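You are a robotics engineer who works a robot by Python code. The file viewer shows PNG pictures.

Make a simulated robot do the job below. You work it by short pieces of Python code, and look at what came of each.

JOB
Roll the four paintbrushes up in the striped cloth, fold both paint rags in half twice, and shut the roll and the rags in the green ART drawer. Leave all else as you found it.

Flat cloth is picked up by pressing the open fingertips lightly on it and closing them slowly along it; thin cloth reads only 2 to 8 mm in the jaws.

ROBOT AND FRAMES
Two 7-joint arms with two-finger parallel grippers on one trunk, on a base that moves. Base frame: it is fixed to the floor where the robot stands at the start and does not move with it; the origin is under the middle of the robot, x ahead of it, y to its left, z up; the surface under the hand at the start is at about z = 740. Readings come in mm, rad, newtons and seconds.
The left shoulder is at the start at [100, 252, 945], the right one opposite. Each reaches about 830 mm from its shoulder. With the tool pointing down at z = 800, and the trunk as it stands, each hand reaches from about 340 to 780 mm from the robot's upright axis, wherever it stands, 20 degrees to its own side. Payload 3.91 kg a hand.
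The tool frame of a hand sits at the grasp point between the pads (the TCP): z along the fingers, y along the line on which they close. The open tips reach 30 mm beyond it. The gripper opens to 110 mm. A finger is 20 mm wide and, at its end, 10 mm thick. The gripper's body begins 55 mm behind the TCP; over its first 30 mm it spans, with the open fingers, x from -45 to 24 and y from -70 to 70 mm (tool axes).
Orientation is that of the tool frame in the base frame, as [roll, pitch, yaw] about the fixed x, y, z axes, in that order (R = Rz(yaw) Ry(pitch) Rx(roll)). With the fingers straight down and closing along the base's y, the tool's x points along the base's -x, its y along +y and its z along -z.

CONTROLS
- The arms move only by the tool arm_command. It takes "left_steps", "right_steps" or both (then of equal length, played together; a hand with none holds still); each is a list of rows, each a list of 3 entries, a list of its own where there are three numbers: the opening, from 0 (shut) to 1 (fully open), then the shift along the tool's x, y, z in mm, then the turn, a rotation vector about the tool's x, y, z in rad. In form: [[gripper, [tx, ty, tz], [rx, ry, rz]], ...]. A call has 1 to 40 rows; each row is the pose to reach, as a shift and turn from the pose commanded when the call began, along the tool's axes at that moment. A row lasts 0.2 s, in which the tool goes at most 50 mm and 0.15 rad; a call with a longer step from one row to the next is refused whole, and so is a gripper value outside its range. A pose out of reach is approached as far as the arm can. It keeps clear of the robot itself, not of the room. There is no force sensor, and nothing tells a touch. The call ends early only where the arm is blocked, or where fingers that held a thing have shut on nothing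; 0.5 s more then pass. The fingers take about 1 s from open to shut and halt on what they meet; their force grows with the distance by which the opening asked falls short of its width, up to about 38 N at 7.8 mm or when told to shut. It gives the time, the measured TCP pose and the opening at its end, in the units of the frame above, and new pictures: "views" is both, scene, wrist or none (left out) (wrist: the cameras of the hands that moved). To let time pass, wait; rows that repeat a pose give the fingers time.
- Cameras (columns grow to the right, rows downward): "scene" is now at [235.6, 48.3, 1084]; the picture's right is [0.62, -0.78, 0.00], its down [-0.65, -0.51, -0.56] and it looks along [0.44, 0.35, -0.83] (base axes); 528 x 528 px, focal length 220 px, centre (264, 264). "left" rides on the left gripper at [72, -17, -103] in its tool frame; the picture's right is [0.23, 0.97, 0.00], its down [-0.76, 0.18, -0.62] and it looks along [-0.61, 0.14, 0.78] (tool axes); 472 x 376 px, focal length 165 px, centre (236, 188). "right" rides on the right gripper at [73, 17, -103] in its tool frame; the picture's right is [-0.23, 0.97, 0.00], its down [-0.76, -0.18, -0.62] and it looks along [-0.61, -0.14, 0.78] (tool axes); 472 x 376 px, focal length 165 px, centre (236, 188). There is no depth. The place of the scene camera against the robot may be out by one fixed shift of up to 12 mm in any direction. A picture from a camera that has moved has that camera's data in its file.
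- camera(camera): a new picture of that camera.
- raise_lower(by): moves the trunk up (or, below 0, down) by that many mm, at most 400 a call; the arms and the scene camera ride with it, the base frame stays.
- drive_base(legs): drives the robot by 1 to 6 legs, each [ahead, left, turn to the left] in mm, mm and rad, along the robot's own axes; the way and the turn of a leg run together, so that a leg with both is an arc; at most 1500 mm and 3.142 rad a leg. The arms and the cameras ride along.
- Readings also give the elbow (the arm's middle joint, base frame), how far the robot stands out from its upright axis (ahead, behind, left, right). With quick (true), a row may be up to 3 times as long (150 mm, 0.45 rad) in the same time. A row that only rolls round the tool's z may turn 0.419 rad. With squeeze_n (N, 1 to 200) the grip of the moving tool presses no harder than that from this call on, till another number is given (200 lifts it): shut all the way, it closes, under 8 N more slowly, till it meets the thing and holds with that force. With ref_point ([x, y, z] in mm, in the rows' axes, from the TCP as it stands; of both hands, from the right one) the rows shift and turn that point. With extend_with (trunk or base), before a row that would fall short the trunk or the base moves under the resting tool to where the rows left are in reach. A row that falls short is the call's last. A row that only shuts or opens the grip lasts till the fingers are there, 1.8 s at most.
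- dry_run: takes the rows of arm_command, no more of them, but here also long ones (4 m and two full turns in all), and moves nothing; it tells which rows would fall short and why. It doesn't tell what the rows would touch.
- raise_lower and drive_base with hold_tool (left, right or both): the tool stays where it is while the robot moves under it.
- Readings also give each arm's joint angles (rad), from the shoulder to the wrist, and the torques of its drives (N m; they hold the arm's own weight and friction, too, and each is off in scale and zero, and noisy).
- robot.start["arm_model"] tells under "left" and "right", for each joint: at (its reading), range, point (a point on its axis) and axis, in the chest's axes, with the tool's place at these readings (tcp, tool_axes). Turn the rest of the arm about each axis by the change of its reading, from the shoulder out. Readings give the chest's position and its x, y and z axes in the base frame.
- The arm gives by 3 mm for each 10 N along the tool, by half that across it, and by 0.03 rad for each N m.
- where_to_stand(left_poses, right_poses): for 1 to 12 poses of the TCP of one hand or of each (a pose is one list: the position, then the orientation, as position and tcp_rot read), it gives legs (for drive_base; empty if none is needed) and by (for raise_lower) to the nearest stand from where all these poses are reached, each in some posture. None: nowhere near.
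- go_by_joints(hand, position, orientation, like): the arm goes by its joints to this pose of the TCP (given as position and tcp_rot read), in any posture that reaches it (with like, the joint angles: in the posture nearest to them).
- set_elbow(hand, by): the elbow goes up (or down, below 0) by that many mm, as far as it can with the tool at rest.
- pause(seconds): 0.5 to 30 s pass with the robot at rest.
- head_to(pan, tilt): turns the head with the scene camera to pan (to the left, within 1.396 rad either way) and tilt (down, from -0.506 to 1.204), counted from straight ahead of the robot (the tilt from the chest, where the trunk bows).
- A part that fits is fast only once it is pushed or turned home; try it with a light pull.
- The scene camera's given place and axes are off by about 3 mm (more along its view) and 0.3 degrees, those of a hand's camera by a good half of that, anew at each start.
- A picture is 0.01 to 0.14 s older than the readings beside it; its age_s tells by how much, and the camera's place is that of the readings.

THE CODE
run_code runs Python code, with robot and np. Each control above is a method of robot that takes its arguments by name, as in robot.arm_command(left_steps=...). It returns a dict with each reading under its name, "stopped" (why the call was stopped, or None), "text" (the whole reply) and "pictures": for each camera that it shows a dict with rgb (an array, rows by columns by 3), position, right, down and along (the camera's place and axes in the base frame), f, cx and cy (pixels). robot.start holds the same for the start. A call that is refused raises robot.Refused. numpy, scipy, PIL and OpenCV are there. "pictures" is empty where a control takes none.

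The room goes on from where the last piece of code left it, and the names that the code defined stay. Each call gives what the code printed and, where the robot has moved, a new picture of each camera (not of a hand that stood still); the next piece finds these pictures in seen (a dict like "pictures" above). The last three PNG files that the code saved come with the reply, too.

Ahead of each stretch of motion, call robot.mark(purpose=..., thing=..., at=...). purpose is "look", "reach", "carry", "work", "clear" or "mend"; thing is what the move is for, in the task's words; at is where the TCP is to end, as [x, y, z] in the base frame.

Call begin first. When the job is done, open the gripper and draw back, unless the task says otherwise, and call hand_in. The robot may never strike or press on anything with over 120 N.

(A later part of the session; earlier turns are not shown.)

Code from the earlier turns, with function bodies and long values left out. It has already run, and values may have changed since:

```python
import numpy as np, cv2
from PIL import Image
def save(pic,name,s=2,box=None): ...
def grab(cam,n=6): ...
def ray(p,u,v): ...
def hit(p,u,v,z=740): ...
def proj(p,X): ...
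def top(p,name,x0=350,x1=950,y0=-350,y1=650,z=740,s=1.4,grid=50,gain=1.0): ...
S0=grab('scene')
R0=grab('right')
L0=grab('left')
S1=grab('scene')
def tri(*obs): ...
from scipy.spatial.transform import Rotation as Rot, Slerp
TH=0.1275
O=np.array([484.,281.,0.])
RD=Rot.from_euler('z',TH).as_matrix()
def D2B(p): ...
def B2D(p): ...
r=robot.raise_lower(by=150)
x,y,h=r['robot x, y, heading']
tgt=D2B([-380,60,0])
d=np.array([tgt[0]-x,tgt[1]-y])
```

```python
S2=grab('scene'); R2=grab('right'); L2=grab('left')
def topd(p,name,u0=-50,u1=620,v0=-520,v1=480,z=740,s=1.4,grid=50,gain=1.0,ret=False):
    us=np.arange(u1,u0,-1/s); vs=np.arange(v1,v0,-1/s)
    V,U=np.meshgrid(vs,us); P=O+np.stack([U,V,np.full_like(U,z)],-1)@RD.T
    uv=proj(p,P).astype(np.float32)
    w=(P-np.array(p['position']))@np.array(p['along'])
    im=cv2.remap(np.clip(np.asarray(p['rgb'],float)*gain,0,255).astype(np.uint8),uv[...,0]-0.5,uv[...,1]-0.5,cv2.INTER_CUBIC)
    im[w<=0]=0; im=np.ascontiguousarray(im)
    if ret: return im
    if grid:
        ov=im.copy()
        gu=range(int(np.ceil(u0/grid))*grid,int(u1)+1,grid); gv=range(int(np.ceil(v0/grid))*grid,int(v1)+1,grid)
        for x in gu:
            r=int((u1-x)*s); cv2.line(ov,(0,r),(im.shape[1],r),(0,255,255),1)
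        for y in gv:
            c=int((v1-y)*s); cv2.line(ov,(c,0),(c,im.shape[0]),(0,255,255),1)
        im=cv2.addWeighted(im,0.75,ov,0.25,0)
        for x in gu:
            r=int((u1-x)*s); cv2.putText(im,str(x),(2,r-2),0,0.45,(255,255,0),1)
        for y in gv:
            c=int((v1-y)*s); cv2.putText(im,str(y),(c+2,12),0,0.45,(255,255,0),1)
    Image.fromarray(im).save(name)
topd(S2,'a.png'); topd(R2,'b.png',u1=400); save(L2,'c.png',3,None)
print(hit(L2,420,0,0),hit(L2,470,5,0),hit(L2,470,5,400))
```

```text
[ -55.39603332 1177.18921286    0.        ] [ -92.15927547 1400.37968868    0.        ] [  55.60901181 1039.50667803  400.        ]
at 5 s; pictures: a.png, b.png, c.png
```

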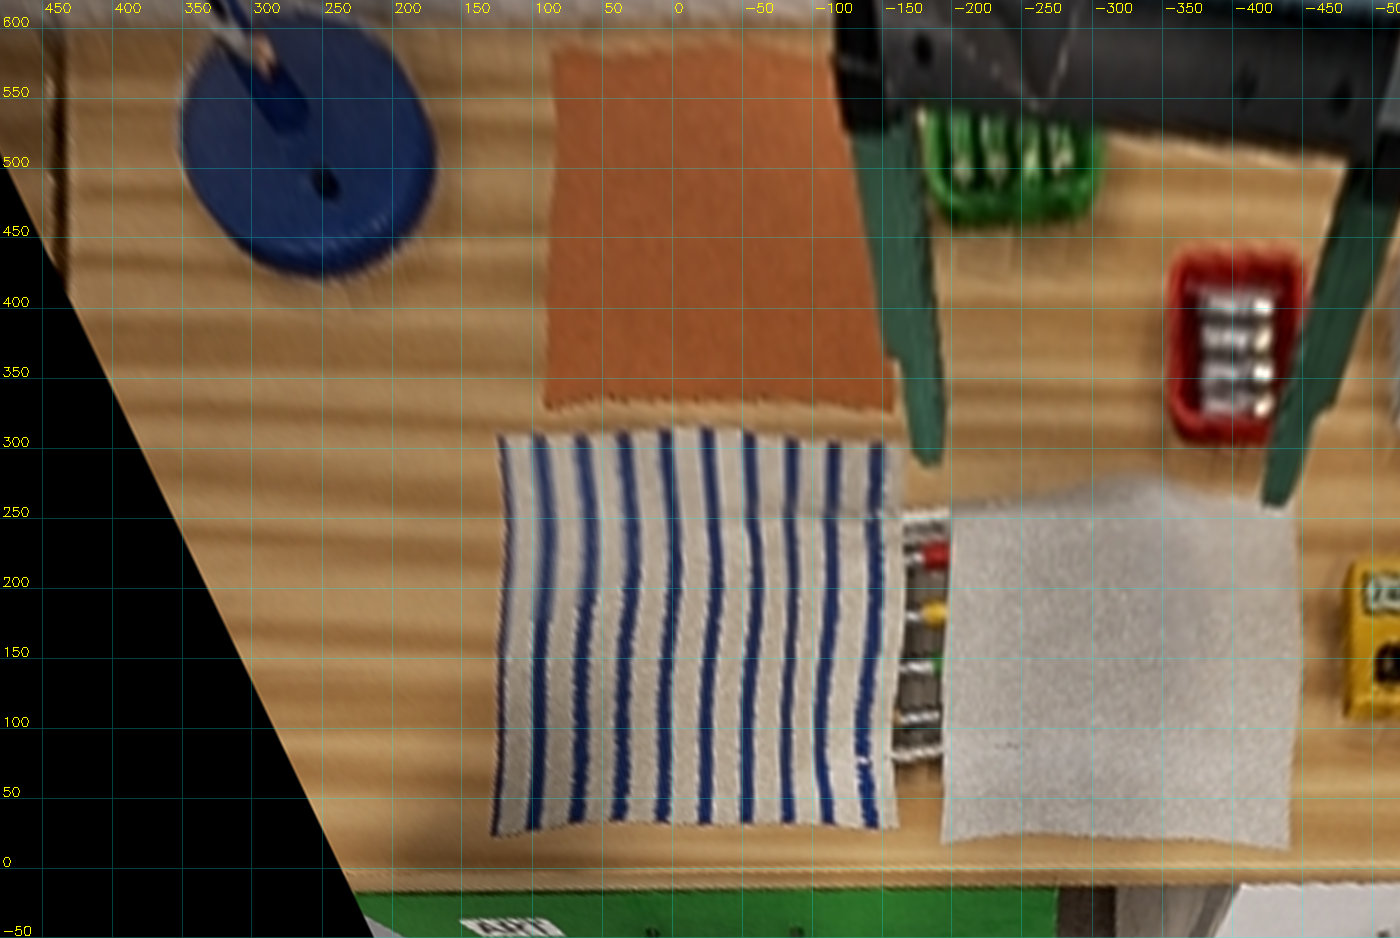

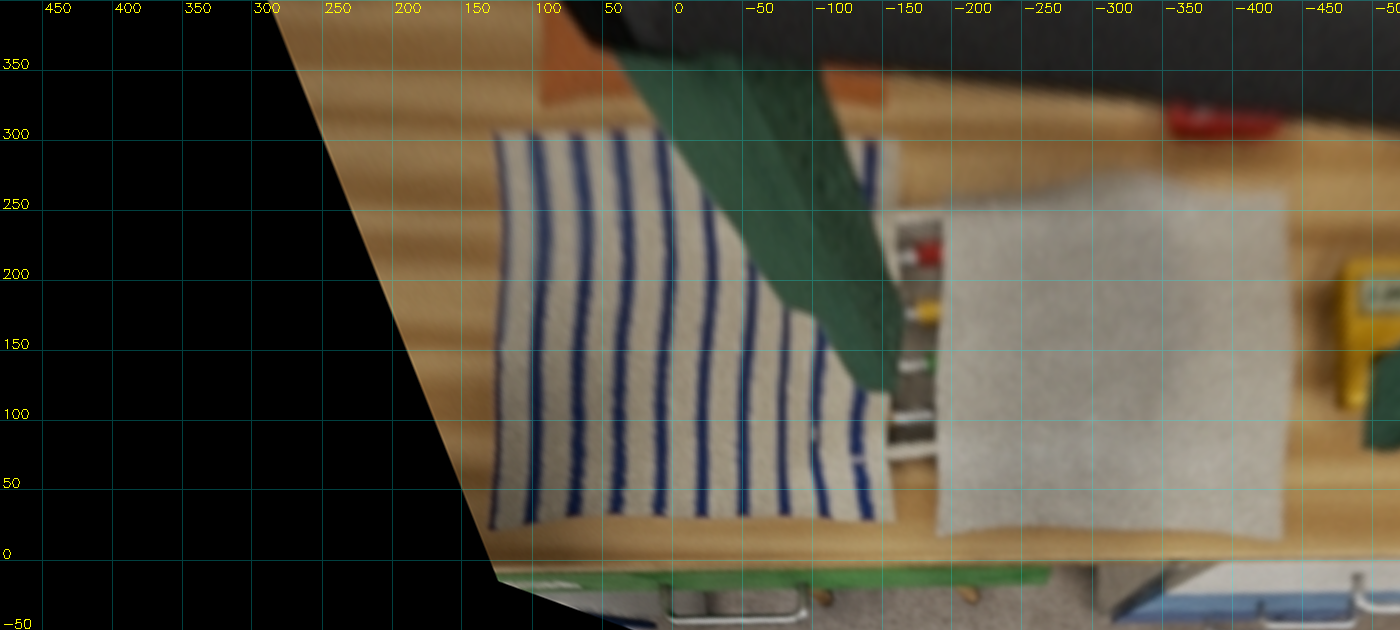

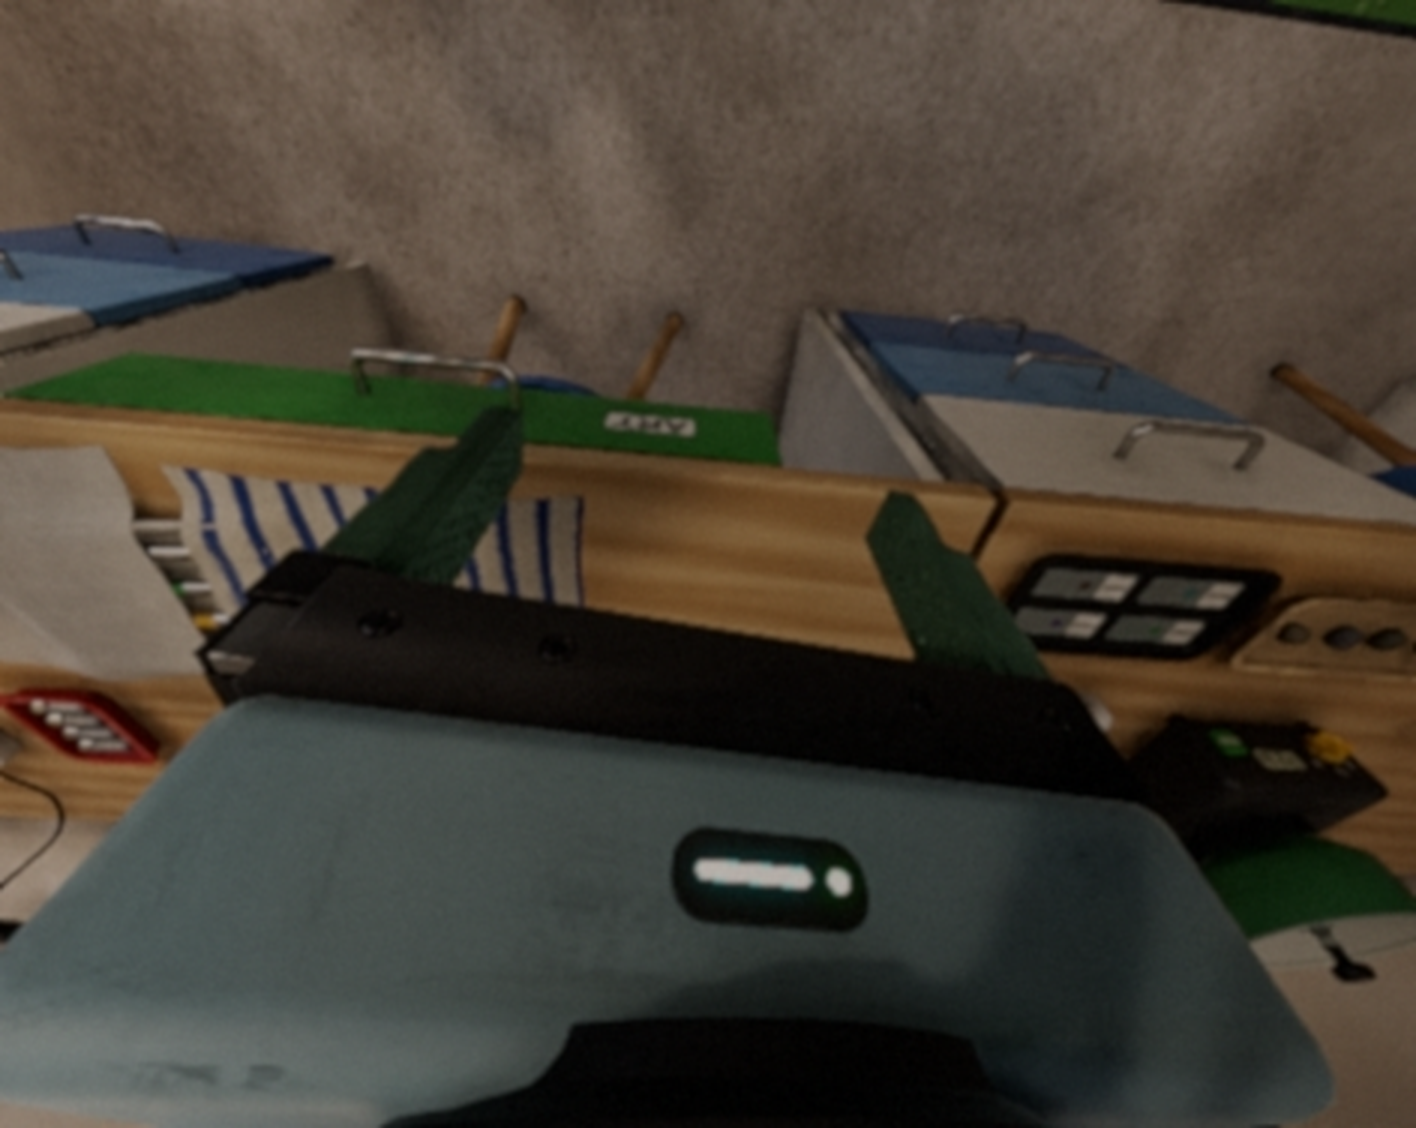

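```python
robot.mark(purpose="reach",thing="striped cloth",at=list(D2B([127,65,1030]).round()))
# arc leg: chord direction is the leg vector turned by half the turn
a=(TH+0.001); c,s_=np.cos(-a/2),np.sin(-a/2)
leg=np.array([c*d[0]-s_*d[1],s_*d[0]+c*d[1]])
r=robot.drive_base(legs=[[float(leg[0]),float(leg[1]),a]])
print(r['text'])
robot.mark(purpose="look",thing="striped cloth",at=list(np.round(r['right_position'])))
r=robot.head_to(pan=0.0,tilt=0.95)
print(r['text'])
x,y,h=r['robot x, y, heading']; print(B2D([x,y,0]),h,B2D(r['left_position']),B2D(r['right_position']))
S3=grab('scene'); topd(S3,'a.png'); R3=grab('right'); topd(R3,'b.png',u1=400)
```

```text
time: 7.9
left_position: [401.4, 812.9, 948.7]
left_tcp_rot: [3.138, 0.009, -3.019]
left_gripper_width: 110.0
left_joint angles: [-0.014, 1.485, 0.75, 2.108, 1.606, -1.775, 0.487]
left_joint torques: [7.21, 11.13, 7.45, -0.9, -0.04, -0.16, 0.12]
left_elbow: [108.9, 892.1, 1073.0]
right_position: [603.9, 365.3, 1032.3]
right_tcp_rot: [3.138, -0.002, -3.007]
right_gripper_width: 110.0
right_joint angles: [2.222, 0.157, -1.333, 1.422, -1.485, 1.84, -1.857]
right_joint torques: [13.76, 0.41, 5.13, -0.02, 0.07, -0.1, 0.03]
right_elbow: [530.1, 77.9, 1138.0]
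trunk travel left (down, up): [-355.0, 160.0]
robot x, y, heading: [93.1, 301.1, 0.13]
stands out: [560.0, 300.0, 650.0, 350.0]
chest position: [150.6, 306.7, 1100.8]
chest axes: [[0.8555, 0.1086, -0.5063], [-0.1257, 0.9921, 0.0005], [0.5023, 0.0632, 0.8624]]
head pan, tilt: [-0.148, 0.75]
time: 9.1
left_position: [401.5, 814.0, 948.4]
left_tcp_rot: [3.138, 0.009, -3.019]
left_gripper_width: 110.0
left_joint angles: [-0.014, 1.487, 0.75, 2.108, 1.606, -1.775, 0.487]
left_joint torques: [7.25, 10.74, 7.14, -0.85, 0.01, -0.13, 0.06]
left_elbow: [108.9, 892.1, 1073.0]
right_position: [603.9, 366.3, 1032.1]
right_tcp_rot: [3.138, -0.002, -3.007]
right_gripper_width: 110.0
right_joint angles: [2.222, 0.157, -1.332, 1.422, -1.485, 1.838, -1.857]
right_joint torques: [13.79, 1.36, 4.79, 0.1, 0.19, 0.04, 0.04]
right_elbow: [530.1, 77.9, 1138.0]
trunk travel left (down, up): [-355.0, 160.0]
robot x, y, heading: [93.2, 301.4, 0.13]
stands out: [560.0, 300.0, 650.0, 350.0]
chest position: [150.8, 307.5, 1100.7]
chest axes: [[0.8554, 0.1084, -0.5064], [-0.1257, 0.9921, 0.0], [0.5024, 0.0637, 0.8623]]
head pan, tilt: [-0.002, 0.951]
[-385.0338709    69.92652041    0.        ] 0.13 [-14.05681036 539.16384901 948.4       ] [ 129.77306478   69.36174491 1032.1       ]
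at 9 s; pictures: scene, right, left, a.png, b.png
```

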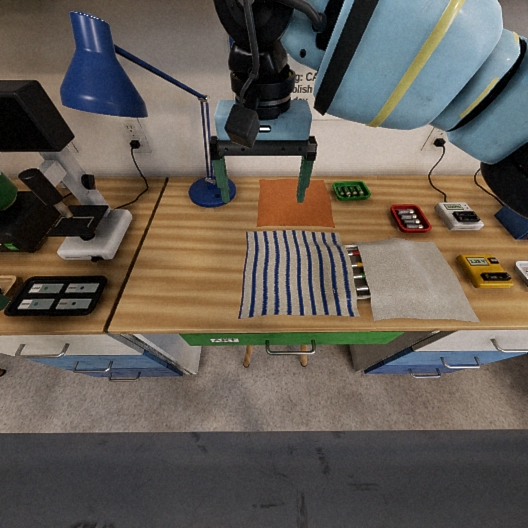

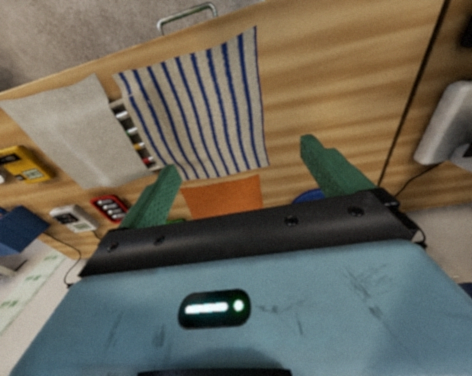

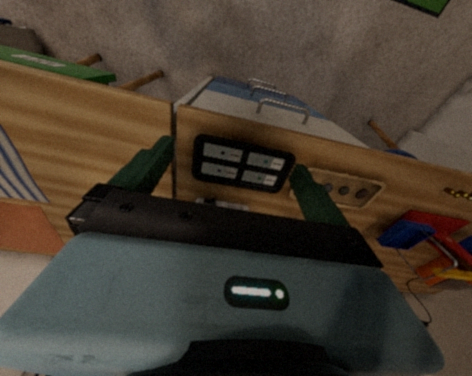

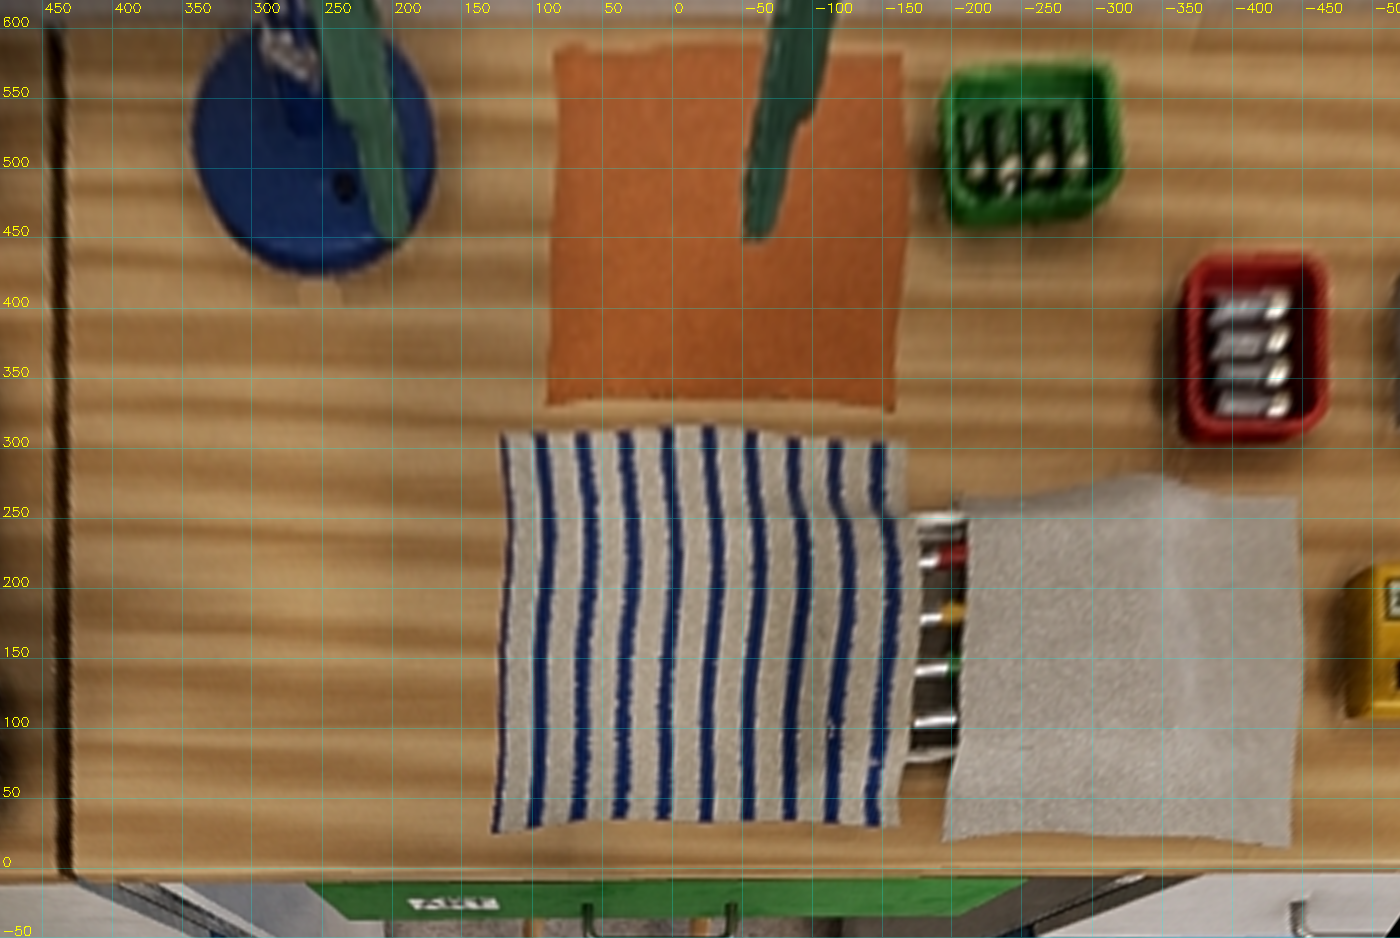

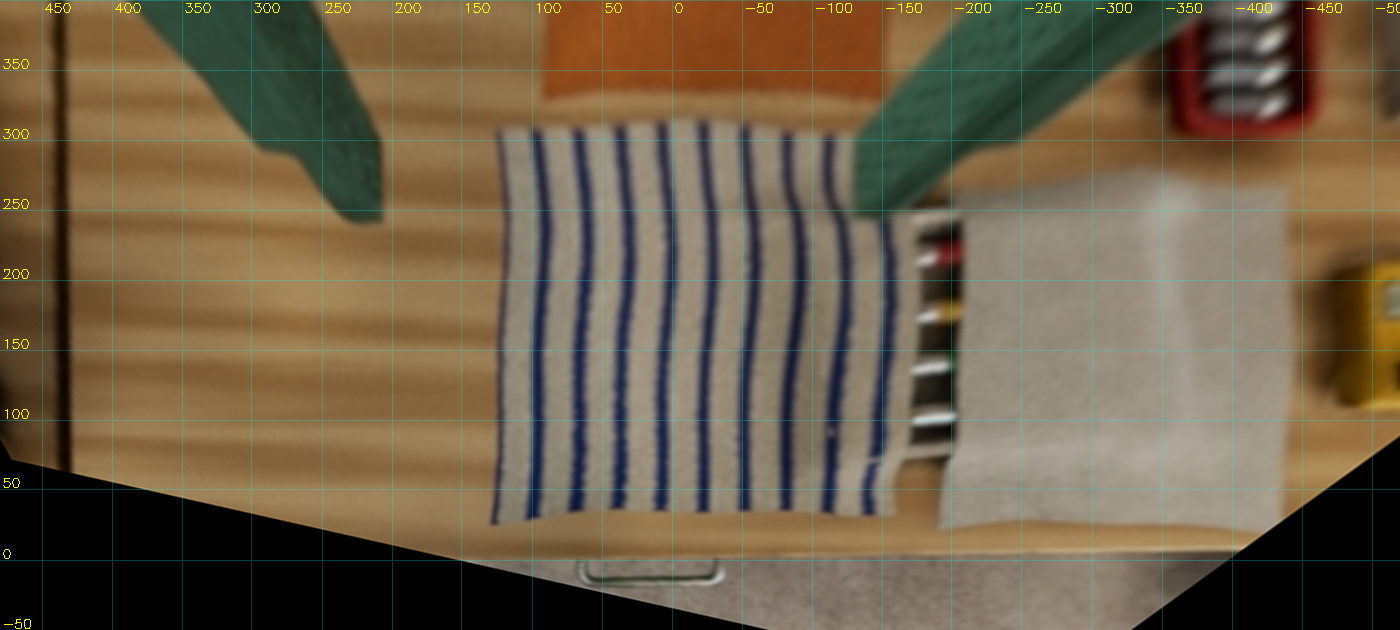

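```python
save(S3,'a.png',5,(40,0,260,220)); save(S2,'b.png',5,(0,40,220,280))
print(B2D(S3['position']))
```

```text
[-172.31847381   68.26524434 1240.7       ]
at 9 s; pictures: a.png, b.png
```

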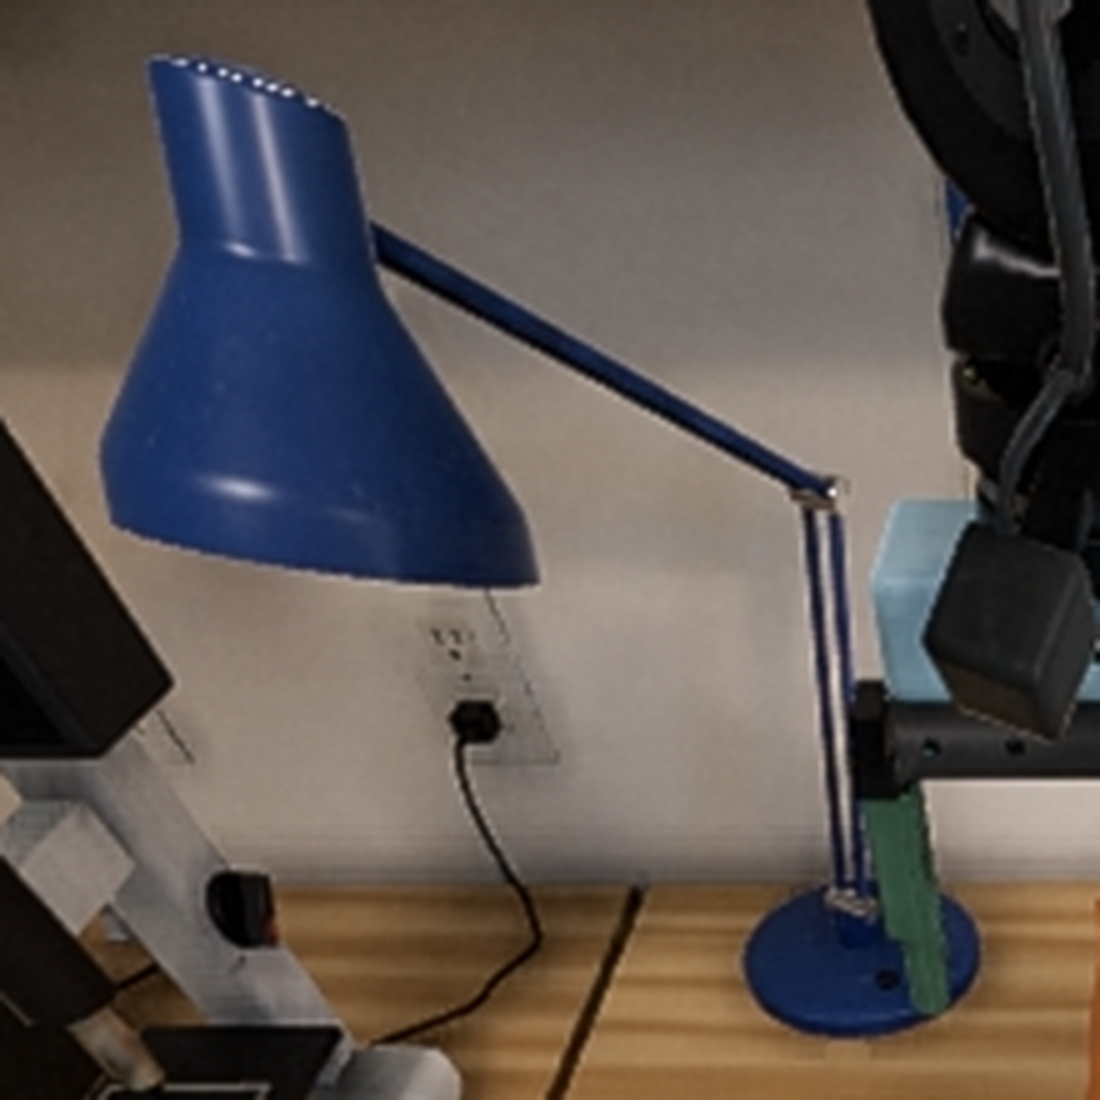

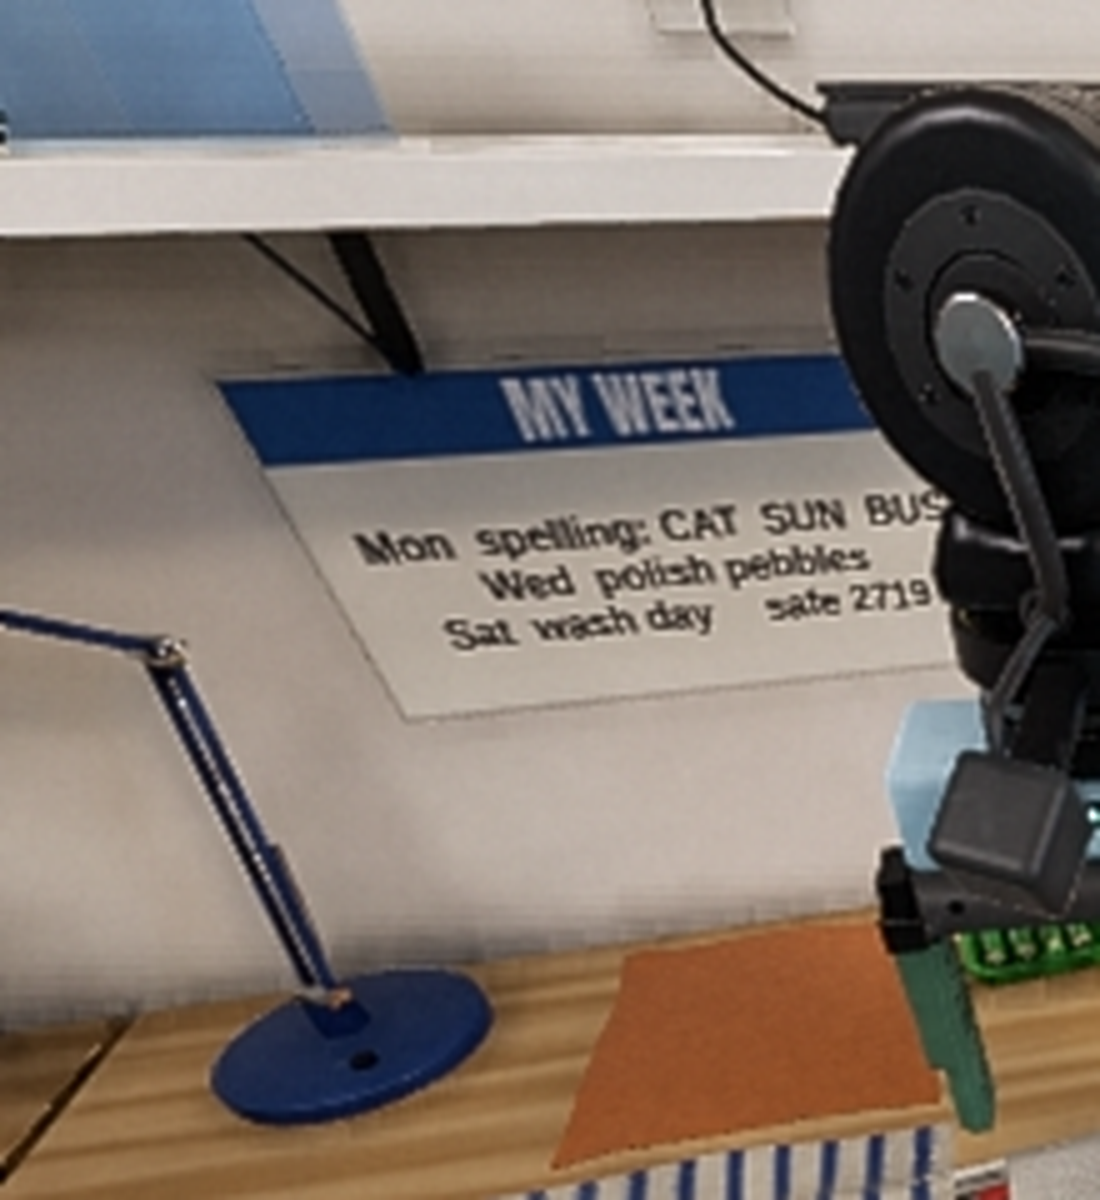

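```python
E,res=tri((S3,40+825/5,492/5),(S2,165/5,40+652/5)); print('lamp elbow',B2D(E),res)
o2,d2=ray(S2,165/5,40+652/5); _,d3=ray(S2,0,40+615/5); n=np.cross(d2,d3)
o,dd=ray(S3,40+375/5,238/5); t=((o2-o)@n)/(dd@n); P=o+t*dd; print('arm end',B2D(P),np.linalg.norm(P-E))
dep=(P-o)@S3['along']
for nm,(u,v) in dict(rimL=(110,520),rimR=(540,582),rimC=(320,545)).items():
    for dp in (dep*0.9,dep,dep*1.15):
        o,dd=ray(S3,40+u/5,v/5); print(nm,B2D(o+dd*dp/(dd@S3['along'])).round())

# ---------- kinematic model
AM=robot.start['arm_model']
def fk(hand,q,rd):
    m=AM[hand]; Rm=np.eye(3); t=np.zeros(3); pts=[]
    for i in range(7):
        a=np.array(m['axis'][i]); p=np.array(m['point'][i]); pts.append(Rm@p+t)
        Ri=Rot.from_rotvec(a/np.linalg.norm(a)*(q[i]-m['at'][i])).as_matrix()
        t=t+Rm@(p-Ri@p); Rm=Rm@Ri
    C=np.array(rd['chest axes']).T; c=np.array(rd['chest position'])
    return c+C@(Rm@np.array(m['tcp'])+t), C@Rm@np.array(m['tool_axes']).T, [c+C@p for p in pts]
for hnd in ('left','right'):
    p,Rm,pts=fk(hnd,r[hnd+'_joint angles'],r); print(hnd,p.round(1),r[hnd+'_position'],Rot.from_matrix(Rm).as_euler('xyz').round(3)); print(np.array([B2D(x) for x in pts]).round())
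```

```text
lamp elbow [ 545.61666504  227.9726844  1013.7       ] [1.5, 1.5]
arm end [ 394.27684569  344.4552937  1142.16195053] 230.1617082112817
rimL [ 261.  406. 1097.]
rimL [ 309.  443. 1081.]
rimL [ 381.  500. 1057.]
rimR [ 244.  262. 1085.]
rimR [ 290.  283. 1068.]
rimR [ 359.  315. 1042.]
rimC [ 254.  336. 1092.]
rimC [ 301.  365. 1076.]
rimC [ 372.  410. 1051.]
left [401.9 814.  948.4] [401.5, 814.0, 948.4] [ 3.139  0.01  -3.018]
[[-310.  251. 1091.]
 [-310.  321. 1091.]
 [-314.  420. 1083.]
 [-294.  654. 1073.]
 [-195.  635. 1095.]
 [ -15.  539. 1138.]
 [ -15.  539. 1083.]]
right [ 604.3  366.1 1032.3] [603.9, 366.3, 1032.1] [ 3.137e+00 -2.000e-03 -3.009e+00]
[[-310. -113. 1091.]
 [-310. -183. 1091.]
 [-212. -199. 1102.]
 [  20. -207. 1138.]
 [  75. -125. 1166.]
 [ 131.   68. 1222.]
 [ 130.   69. 1167.]]
at 9 s; pictures: none, as the robot has not moved
```

```python
from scipy.interpolate import PchipInterpolator
R00=np.diag([-1.,1,-1])
def ori(yaw=0,fwd=0,side=0):
    """desk-frame orientation. yaw about z (deg); fwd: fingers point ahead (+u) by that many deg; side: fingers point left (+v)"""
    return Rot.from_rotvec([0,-np.radians(fwd),0]).as_matrix()@Rot.from_rotvec([np.radians(side),0,0]).as_matrix()@Rot.from_euler('z',yaw,degrees=True).as_matrix()@R00
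CMD={}; LAST={'r':r}
def meas(hand,rd=None):
    rd=rd or LAST['r']
    Rm=RD.T@Rot.from_euler('xyz',rd[hand+'_tcp_rot']).as_matrix()
    return B2D(rd[hand+'_position'])+30*Rm[:,2],Rm
def sync(hand,rot=True):
    p,Rm=meas(hand)
    g=CMD[hand][2] if hand in CMD else LAST['r'][hand+'_gripper_width']
    CMD[hand]=(p,Rm if rot else CMD[hand][1],g)
sync('left'); sync('right')
def W(p=None,R=None,g=None,v=38,w=0.125,gs=22): return dict(p=None if p is None else np.array(p,float),R=R,g=g,v=v,w=w,gs=gs)
def plan(paths,ease=1.5,start=None):
    start=start or CMD
    n=max(len(x) for x in paths.values()); K={}
    for h,ws in paths.items():
        ws=list(ws)+[W()]*(n-len(ws)); p,Rm,g=start[h]; ks=[(p,Rm,g,None)]
        for w in ws:
            p=p if w['p'] is None else w['p']; Rm=Rm if w['R'] is None else w['R']; g=g if w['g'] is None else w['g']
            ks.append((p,Rm,g,w))
        K[h]=ks
    T=[0]
    for i in range(1,n+1):
        c=0.3
        for h,ks in K.items():
            a,b=ks[i-1],ks[i]; w=b[3]
            c=max(c,np.linalg.norm((b[0]-30*b[1][:,2])-(a[0]-30*a[1][:,2]))/w['v'],np.linalg.norm(b[0]-a[0])/w['v'],Rot.from_matrix(b[1]@a[1].T).magnitude()/w['w'],abs(b[2]-a[2])/w['gs'])
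        T.append(T[-1]+c)
    T=np.array(T); N=max(1,int(np.ceil(T[-1]+ease)))
    while True:
        tt=np.linspace(0,N,N*20+1); e=max(min(ease,N/2),1e-3)
        vel=np.minimum(1,np.minimum(tt,N-tt)/e+1e-6); s=np.concatenate([[0],np.cumsum((vel[1:]+vel[:-1])/2)]); s=(s/s[-1]*T[-1])[20::20]
        out={}; ok=True
        for h,ks in K.items():
            P=PchipInterpolator(T,np.array([k[0] for k in ks]))(s); G=np.interp(s,T,[k[2] for k in ks])
            Rs=Slerp(T,Rot.from_matrix([k[1] for k in ks]))(np.clip(s,0,T[-1])).as_matrix()
            out[h]=[(P[i],Rs[i],float(G[i])) for i in range(N)]
            prev=start[h]
            for q in out[h]:
                if np.linalg.norm((q[0]-30*q[1][:,2])-(prev[0]-30*prev[1][:,2]))>49 or Rot.from_matrix(q[1]@prev[1].T).magnitude()>0.147: ok=False
                prev=q
        if ok: return out
        N+=1
def rows(h,seq):
    p0,R0_,_=CMD[h]; t0=p0-30*R0_[:,2]
    return [[float(np.clip(g/110,0,1)),[float(x) for x in R0_.T@(p-30*Rm[:,2]-t0)],[float(x) for x in Rot.from_matrix(R0_.T@Rm).as_rotvec()]] for p,Rm,g in seq]
def status(hs=('left','right')):
    rd=LAST['r']
    for h in hs:
        p,Rm=meas(h); c=CMD[h]
        print(h,'tip',p.round(1),'err',(p-c[0]).round(1),'rot err',Rot.from_matrix(Rm@c[1].T).as_rotvec().round(3),'w',rd[h+'_gripper_width'],'q',np.round(rd[h+'_joint angles'],2),'tq',np.round(rd[h+'_joint torques'],1),'elb',B2D(rd[h+'_elbow']).round())
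def play(seqs,dry=False,quiet=False,**kw):
    N=len(next(iter(seqs.values())))
    if dry:
        k=max(1,int(np.ceil(N/40)))
        res=robot.dry_run(**{h+'_steps':rows(h,s[::-1][::k][::-1]) for h,s in seqs.items()}); print(N,'rows;',res['text']); return res
    for i in range(0,N,40):
        part={h:s[i:i+40] for h,s in seqs.items()}
        rd=robot.arm_command(**{h+'_steps':rows(h,s) for h,s in part.items()},**kw); LAST['r']=rd
        for h,s in part.items(): CMD[h]=s[-1]
        if rd['stopped']:
            print('STOPPED',rd['stopped']); print(rd['text']); status(seqs.keys())
            for h in part: sync(h)
            raise RuntimeError('stopped')
    if not quiet: print('t',rd['time'],'rows',N); status(seqs.keys())
    return rd
def go(dry=False,ease=1.5,quiet=False,left=None,right=None,**kw):
    paths={h:x for h,x in (('left',left),('right',right)) if x}
    return play(plan(paths,ease),dry=dry,quiet=quiet,**kw)
def chain(*stages):
    st=dict(CMD); out={}
    hs=set(h for s in stages for h in s if h in('left','right'))
    for s in stages:
        o=plan({h:s.get(h,[W()]) for h in hs},s.get('ease',1.5),st)
        for h in hs: out.setdefault(h,[]).extend(o[h]+[o[h][-1]]*s.get('hold',0)); st[h]=o[h][-1]
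    return out
def mark(purpose,thing,tip): robot.mark(purpose=purpose,thing=thing,at=[float(x) for x in D2B(np.array(tip,float)+[0,0,30]).round()])
RL=ori(-90); RR=ori(90)
print(RL.round(2),RR.round(2),ori(0,30).round(2))
status()
go(dry=True,left=[W([150,170,830],RL),W([168,105,765]),W([168,105,740]),W([168,205,740])],right=[W([140,-120,930],RR,60),W([140,-150,880])])
```

```text
[[-0.  1.  0.]
 [ 1.  0.  0.]
 [ 0.  0. -1.]] [[-0. -1.  0.]
 [-1.  0.  0.]
 [ 0.  0. -1.]] [[-0.87  0.    0.5 ]
 [ 0.    1.    0.  ]
 [-0.5   0.   -0.87]]
left tip [-13.8 539.3 918.4] err [0. 0. 0.] rot err [0. 0. 0.] w 110.0 q [-0.01  1.49  0.75  2.11  1.61 -1.78  0.49] tq [ 7.2 10.7  7.1 -0.8  0.  -0.1  0.1] elb [-294.  654. 1073.]
right tip [ 129.7   69.5 1002.1] err [0. 0. 0.] rot err [0. 0. 0.] w 110.0 q [ 2.22  0.16 -1.33  1.42 -1.48  1.84 -1.86] tq [13.8  1.4  4.8  0.1  0.2  0.   0. ] elb [  20. -207. 1138.]
20 rows; left hand would fall short: row 13, 14, 15, 16, 17, 18, 19, 20 (row 13: joint 2 at its end (1 is at the shoulder); short by 32.0 mm and 0.122 rad; another posture of the arm reaches the last pose; with extend_with the robot looks for a place from which the rows are in reach)
right hand would fall short: row 10, 11, 12, 13, 14, 15, 16, 17, 18, 19, 20 (row 10: joint 7 at its end (1 is at the shoulder); short by 15.0 mm and 0.122 rad; another posture of the arm reaches the last pose; with extend_with the robot looks for a place from which the rows are in reach)
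at 9 s; pictures: scene
```

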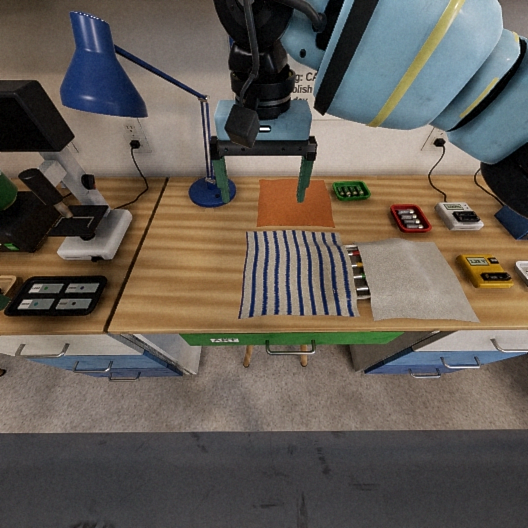

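```python
from scipy.optimize import least_squares
def fkd(h,q,rd=None):
    p,Rm,pts=fk(h,q,rd or LAST['r']); Rm=RD.T@Rm
    return B2D(p)+30*Rm[:,2],Rm,[B2D(x) for x in pts]
def ik(h,tip,Rm,q0,elz=None,rd=None,wq=0.3):
    rg=np.array(AM[h]['range']); q0=np.clip(q0,rg[:,0]+1e-3,rg[:,1]-1e-3)
    def f(q):
        p,R_,pts=fkd(h,q,rd)
        e=[p-tip,200*Rot.from_matrix(R_@Rm.T).as_rotvec(),wq*(q-q0)]
        if elz is not None: e.append([0.05*(pts[3][2]-elz)])
        return np.concatenate(e)
    s=least_squares(f,q0,bounds=(rg[:,0],rg[:,1])); p,R_,pts=fkd(h,s.x,rd)
    return s.x,np.linalg.norm(f(s.x)[:6]),pts
qn={'left':np.array([1.6,0.5,-0.9,1.5,1.4,-1.5,1.5]),'right':np.array([1.6,0.5,-0.9,1.5,-1.4,1.5,-1.5])}
np.set_printoptions(suppress=True,linewidth=170)
for h,tips,yaws in (('left',[(168,105,740),(50,170,740),(300,170,740)],(-90,0,90)),('right',[(140,-180,740),(80,20,740),(50,-10,740),(300,-10,740)],(90,0,-90))):
    for tip in tips:
        for yw in yaws:
            for elz in (1080,960):
                q0=qn[h].copy(); q0[6]=(1 if h=='left' else -1)*1.0-np.radians(yw)
                q,e,pts=ik(h,np.array(tip,float),ori(yw),q0,elz)
                print(h,tip,yw,q.round(2),round(e,1),pts[3].round())
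```

```text
left (168, 105, 740) -90 [ 1.83 -0.4   0.19  0.03  2.86  1.61  1.98] 68.3 [  -5.  195. 1036.]
left (168, 105, 740) -90 [ 1.83 -0.4   0.19  0.03  2.86  1.61  1.98] 68.3 [  -5.  195. 1036.]
left (168, 105, 740) 0 [ 2.11  0.17 -2.    1.34  1.68 -1.16  1.14] 0.0 [  23.  350. 1080.]
left (168, 105, 740) 0 [ 1.67  0.21 -1.32  1.34  1.13 -1.61  1.07] 0.0 [ -5. 361. 960.]
left (168, 105, 740) 90 [ 2.11  0.17 -2.    1.34  1.68 -1.16  2.71] 0.0 [  23.  350. 1080.]
left (168, 105, 740) 90 [ 1.67  0.21 -1.32  1.34  1.13 -1.61  2.64] 0.0 [ -5. 361. 960.]
left (50, 170, 740) -90 [ 0.63 -0.4  -0.21  2.01  2.69  2.01  1.58] 35.7 [-250.  185.  791.]
left (50, 170, 740) -90 [ 0.63 -0.4  -0.21  2.01  2.69  2.01  1.58] 35.7 [-250.  185.  791.]
left (50, 170, 740) 0 [ 2.11  0.48 -1.99  1.94  1.42 -1.19  1.49] 0.0 [  -2.  450. 1080.]
left (50, 170, 740) 0 [ 1.64  0.54 -1.44  1.94  1.16 -1.61  1.37] 0.0 [-38. 466. 960.]
left (50, 170, 740) 90 [ 1.86  0.54 -1.7   1.94  1.29 -1.42  3.  ] 1.2 [ -18.  466. 1016.]
left (50, 170, 740) 90 [ 1.64  0.54 -1.44  1.94  1.16 -1.61  2.94] 0.0 [-38. 466. 960.]
left (300, 170, 740) -90 [ 1.87 -0.24  0.23  0.03  2.86  1.38  1.81] 0.3 [  13.  248. 1046.]
left (300, 170, 740) -90 [ 1.91 -0.24  2.57  0.03  0.53  1.35  1.8 ] 0.3 [   6.  255. 1002.]
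left (300, 170, 740) 0 [ 2.04 -0.14 -2.57  0.36  2.51 -1.21  0.35] 0.6 [  15.  256. 1045.]
left (300, 170, 740) 0 [ 1.71 -0.21 -0.17  0.36  0.08 -1.55  0.26] 0.7 [  2. 246. 995.]
left (300, 170, 740) 90 [ 2.04 -0.14 -2.57  0.36  2.51 -1.21  1.92] 0.6 [  15.  256. 1045.]
left (300, 170, 740) 90 [ 1.71 -0.21 -0.15  0.36  0.06 -1.55  1.82] 0.7 [  2. 246. 995.]
right (140, -180, 740) 90 [ 2.47  0.53 -2.57  1.98 -1.95  0.75 -3.  ] 66.0 [ -25. -337. 1173.]
right (140, -180, 740) 90 [ 2.47  0.53 -2.57  1.98 -1.96  0.74 -3.  ] 66.0 [ -25. -337. 1173.]
right (140, -180, 740) 0 [ 2.1   0.76 -1.97  1.7  -1.62  1.18 -2.19] 0.0 [ -50. -392. 1080.]
right (140, -180, 740) 0 [ 1.53  0.76 -1.17  1.7  -1.97  1.61 -2.29] 0.0 [ -84. -392.  960.]
right (140, -180, 740) -90 [ 2.1   0.76 -1.97  1.7  -1.62  1.18 -0.62] 0.0 [ -50. -392. 1080.]
right (140, -180, 740) -90 [ 1.53  0.76 -1.17  1.7  -1.97  1.61 -0.72] 0.0 [ -84. -392.  960.]
right (80, 20, 740) 90 [ 2.39  0.13 -2.33  1.85 -1.59  0.81 -3.  ] 25.5 [  15. -205. 1165.]
right (80, 20, 740) 90 [ 2.37  0.15 -2.3   1.85 -1.61  0.85 -3.  ] 25.6 [  16. -211. 1158.]
right (80, 20, 740) 0 [ 2.1   0.3  -1.97  1.74 -1.64  1.18 -1.69] 0.0 [  15. -257. 1080.]
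right (80, 20, 740) 0 [ 1.67  0.36 -1.44  1.74 -1.97  1.61 -1.8 ] 0.0 [ -16. -273.  960.]
right (80, 20, 740) -90 [ 2.1   0.3  -1.97  1.74 -1.64  1.18 -0.12] 0.0 [  15. -257. 1080.]
right (80, 20, 740) -90 [ 1.67  0.36 -1.44  1.74 -1.97  1.61 -0.23] 0.0 [ -16. -273.  960.]
right (50, -10, 740) 90 [ 2.43  0.19 -2.38  1.97 -1.6   0.77 -3.  ] 15.4 [  10. -225. 1177.]
right (50, -10, 740) 90 [ 2.39  0.22 -2.33  1.97 -1.63  0.83 -3.  ] 15.7 [  11. -237. 1165.]
right (50, -10, 740) 0 [ 2.11  0.41 -1.98  1.9  -1.71  1.18 -1.62] 0.0 [   6. -291. 1080.]
right (50, -10, 740) 0 [ 1.66  0.47 -1.46  1.9  -1.98  1.61 -1.74] 0.0 [ -29. -308.  960.]
right (50, -10, 740) -90 [ 2.11  0.41 -1.98  1.9  -1.71  1.18 -0.05] 0.0 [   6. -291. 1080.]
right (50, -10, 740) -90 [ 1.66  0.47 -1.46  1.9  -1.98  1.61 -0.17] 0.0 [ -29. -308.  960.]
right (300, -10, 740) 90 [ 2.36  0.03 -2.57  1.41 -1.7   0.52 -3.  ] 104.5 [  18. -178. 1150.]
right (300, -10, 740) 90 [ 2.36  0.03 -2.57  1.41 -1.7   0.52 -3.  ] 104.5 [  18. -178. 1150.]
right (300, -10, 740) 0 [ 1.83 -0.25 -0.36  0.14 -2.86  1.42 -2.84] 3.5 [   5.  -92. 1030.]
right (300, -10, 740) 0 [ 1.78 -0.23 -0.37  0.24 -2.86  1.47 -2.83] 3.5 [   3.  -97. 1015.]
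right (300, -10, 740) -90 [ 1.83 -0.25 -0.36  0.14 -2.86  1.42 -1.27] 3.6 [   5.  -92. 1030.]
right (300, -10, 740) -90 [ 1.78 -0.23 -0.37  0.24 -2.86  1.47 -1.26] 3.6 [   3.  -97. 1015.]
at 9 s; pictures: none, as the robot has not moved
```

```python
RW=ori(-90)
qc=np.array(LAST['r']['left_joint angles'])
qt,e,pts=ik('left',np.array([168,125,830.]),RW,np.array([1.8,0.3,-1.5,1.5,1.3,-1.5,-0.3]),1040); print(qt.round(2),e)
for t in np.linspace(0,1,9):
    p,Rm,pts=fkd('left',qc+(qt-qc)*t); print(p.round(),Rm[:,2].round(2),'wrist',pts[5].round(),'elbow',pts[3].round())
go(dry=True,right=[W([130,-150,900],RW,44),W([130,-175,860])])
go(dry=True,left=[W([20,330,800],ori(-45)),W([168,125,790],RW),W([168,105,740])])
```

```text
[ 1.94  0.31 -1.45  1.46  1.41 -1.62 -0.43] 0.00015619751955307744
[-13. 539. 918.] [ 0.01  0.   -1.  ] wrist [ -15.  539. 1138.] elbow [-294.  654. 1073.]
[-10. 540. 875.] [ 0.01 -0.15 -0.99] wrist [ -11.  572. 1093.] elbow [-302.  648. 1022.]
[  8. 509. 830.] [-0.   -0.3  -0.95] wrist [   9.  575. 1040.] elbow [-286.  632.  971.]
[ 38. 450. 796.] [-0.04 -0.42 -0.91] wrist [ 46. 543. 996.] elbow [-248.  607.  930.]
[ 73. 373. 780.] [-0.09 -0.49 -0.87] wrist [ 93. 480. 971.] elbow [-194.  574.  906.]
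[103. 289. 781.] [-0.15 -0.48 -0.87] wrist [137. 394. 971.] elbow [-131.  534.  906.]
[125. 213. 792.] [-0.18 -0.39 -0.9 ] wrist [165. 297. 991.] elbow [-69. 489. 930.]
[143. 155. 809.] [-0.14 -0.22 -0.97] wrist [ 173.  204. 1021.] elbow [-19. 441. 977.]
[168. 125. 830.] [-0. -0. -1.] wrist [ 168.  125. 1050.] elbow [  13.  392. 1040.]
16 rows; every row is in reach
16 rows; left hand would fall short: row 11, 12, 13, 14, 15, 16 (row 11: joint 1, 2 at its end (1 is at the shoulder); short by 3.0 mm and 0.0 rad; another posture of the arm reaches the last pose; with extend_with the robot looks for a place from which the rows are in reach)
at 9 s; pictures: scene
```

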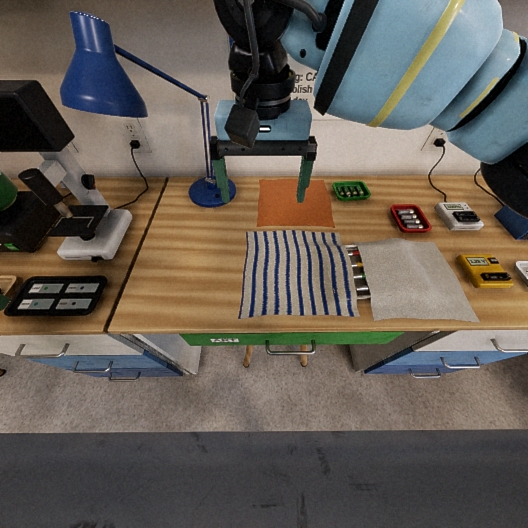

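```python
def by_joints(h,tip,Rm,like=None):
    tcp=D2B(np.array(tip,float)-30*Rm[:,2]); e=Rot.from_matrix(RD@Rm).as_euler('xyz')
    kw={} if like is None else dict(like=[float(x) for x in like])
    rd=robot.go_by_joints(hand=h,position=[float(x) for x in tcp],orientation=[float(x) for x in e],**kw); LAST['r']=rd
    print(rd['stopped']); CMD[h]=(np.array(tip,float),Rm,CMD[h][2]); status([h]); return rd
mark("reach","paintbrushes",[130,-175,880])
go(right=[W([130,-175,880],RW,44)])
qt,e,pts=ik('left',np.array([168,115,860.]),RW,qt,1050); print(qt.round(2),e)
mark("reach","striped cloth",[168,115,860])
by_joints('left',[168,115,860],RW,qt)
L4=grab('left'); R4=grab('right'); S4=grab('scene')
topd(L4,'a.png',u0=-20,u1=360,v0=-100,v1=450,s=2.4); save(R4,'b.png',3)
```

```text
t 12.6 rows 15
right tip [ 129.6 -175.8  879.9] err [-0.4 -0.8 -0.1] rot err [-0.004 -0.006 -0.003] w 43.0 q [ 2.1   0.85 -1.55  1.83 -1.57  1.59 -0.59] tq [12.6  0.2  4.8 -0.1  0.1 -0.1  0. ] elb [ -68. -413. 1093.]
[ 1.96  0.27 -1.4   1.44  1.42 -1.68 -0.42] 5.882128342772046e-05
None
left tip [167.8 115.1 860. ] err [-0.2  0.1  0. ] rot err [ 0.    -0.002  0.002] w 110.0 q [ 1.94  0.27 -1.37  1.45  1.4  -1.7  -0.42] tq [21.  -0.1  7.5  0.6 -0.1 -0.1  0.1] elb [  16.  381. 1044.]
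at 18 s; pictures: scene, right, left, a.png, b.png
```

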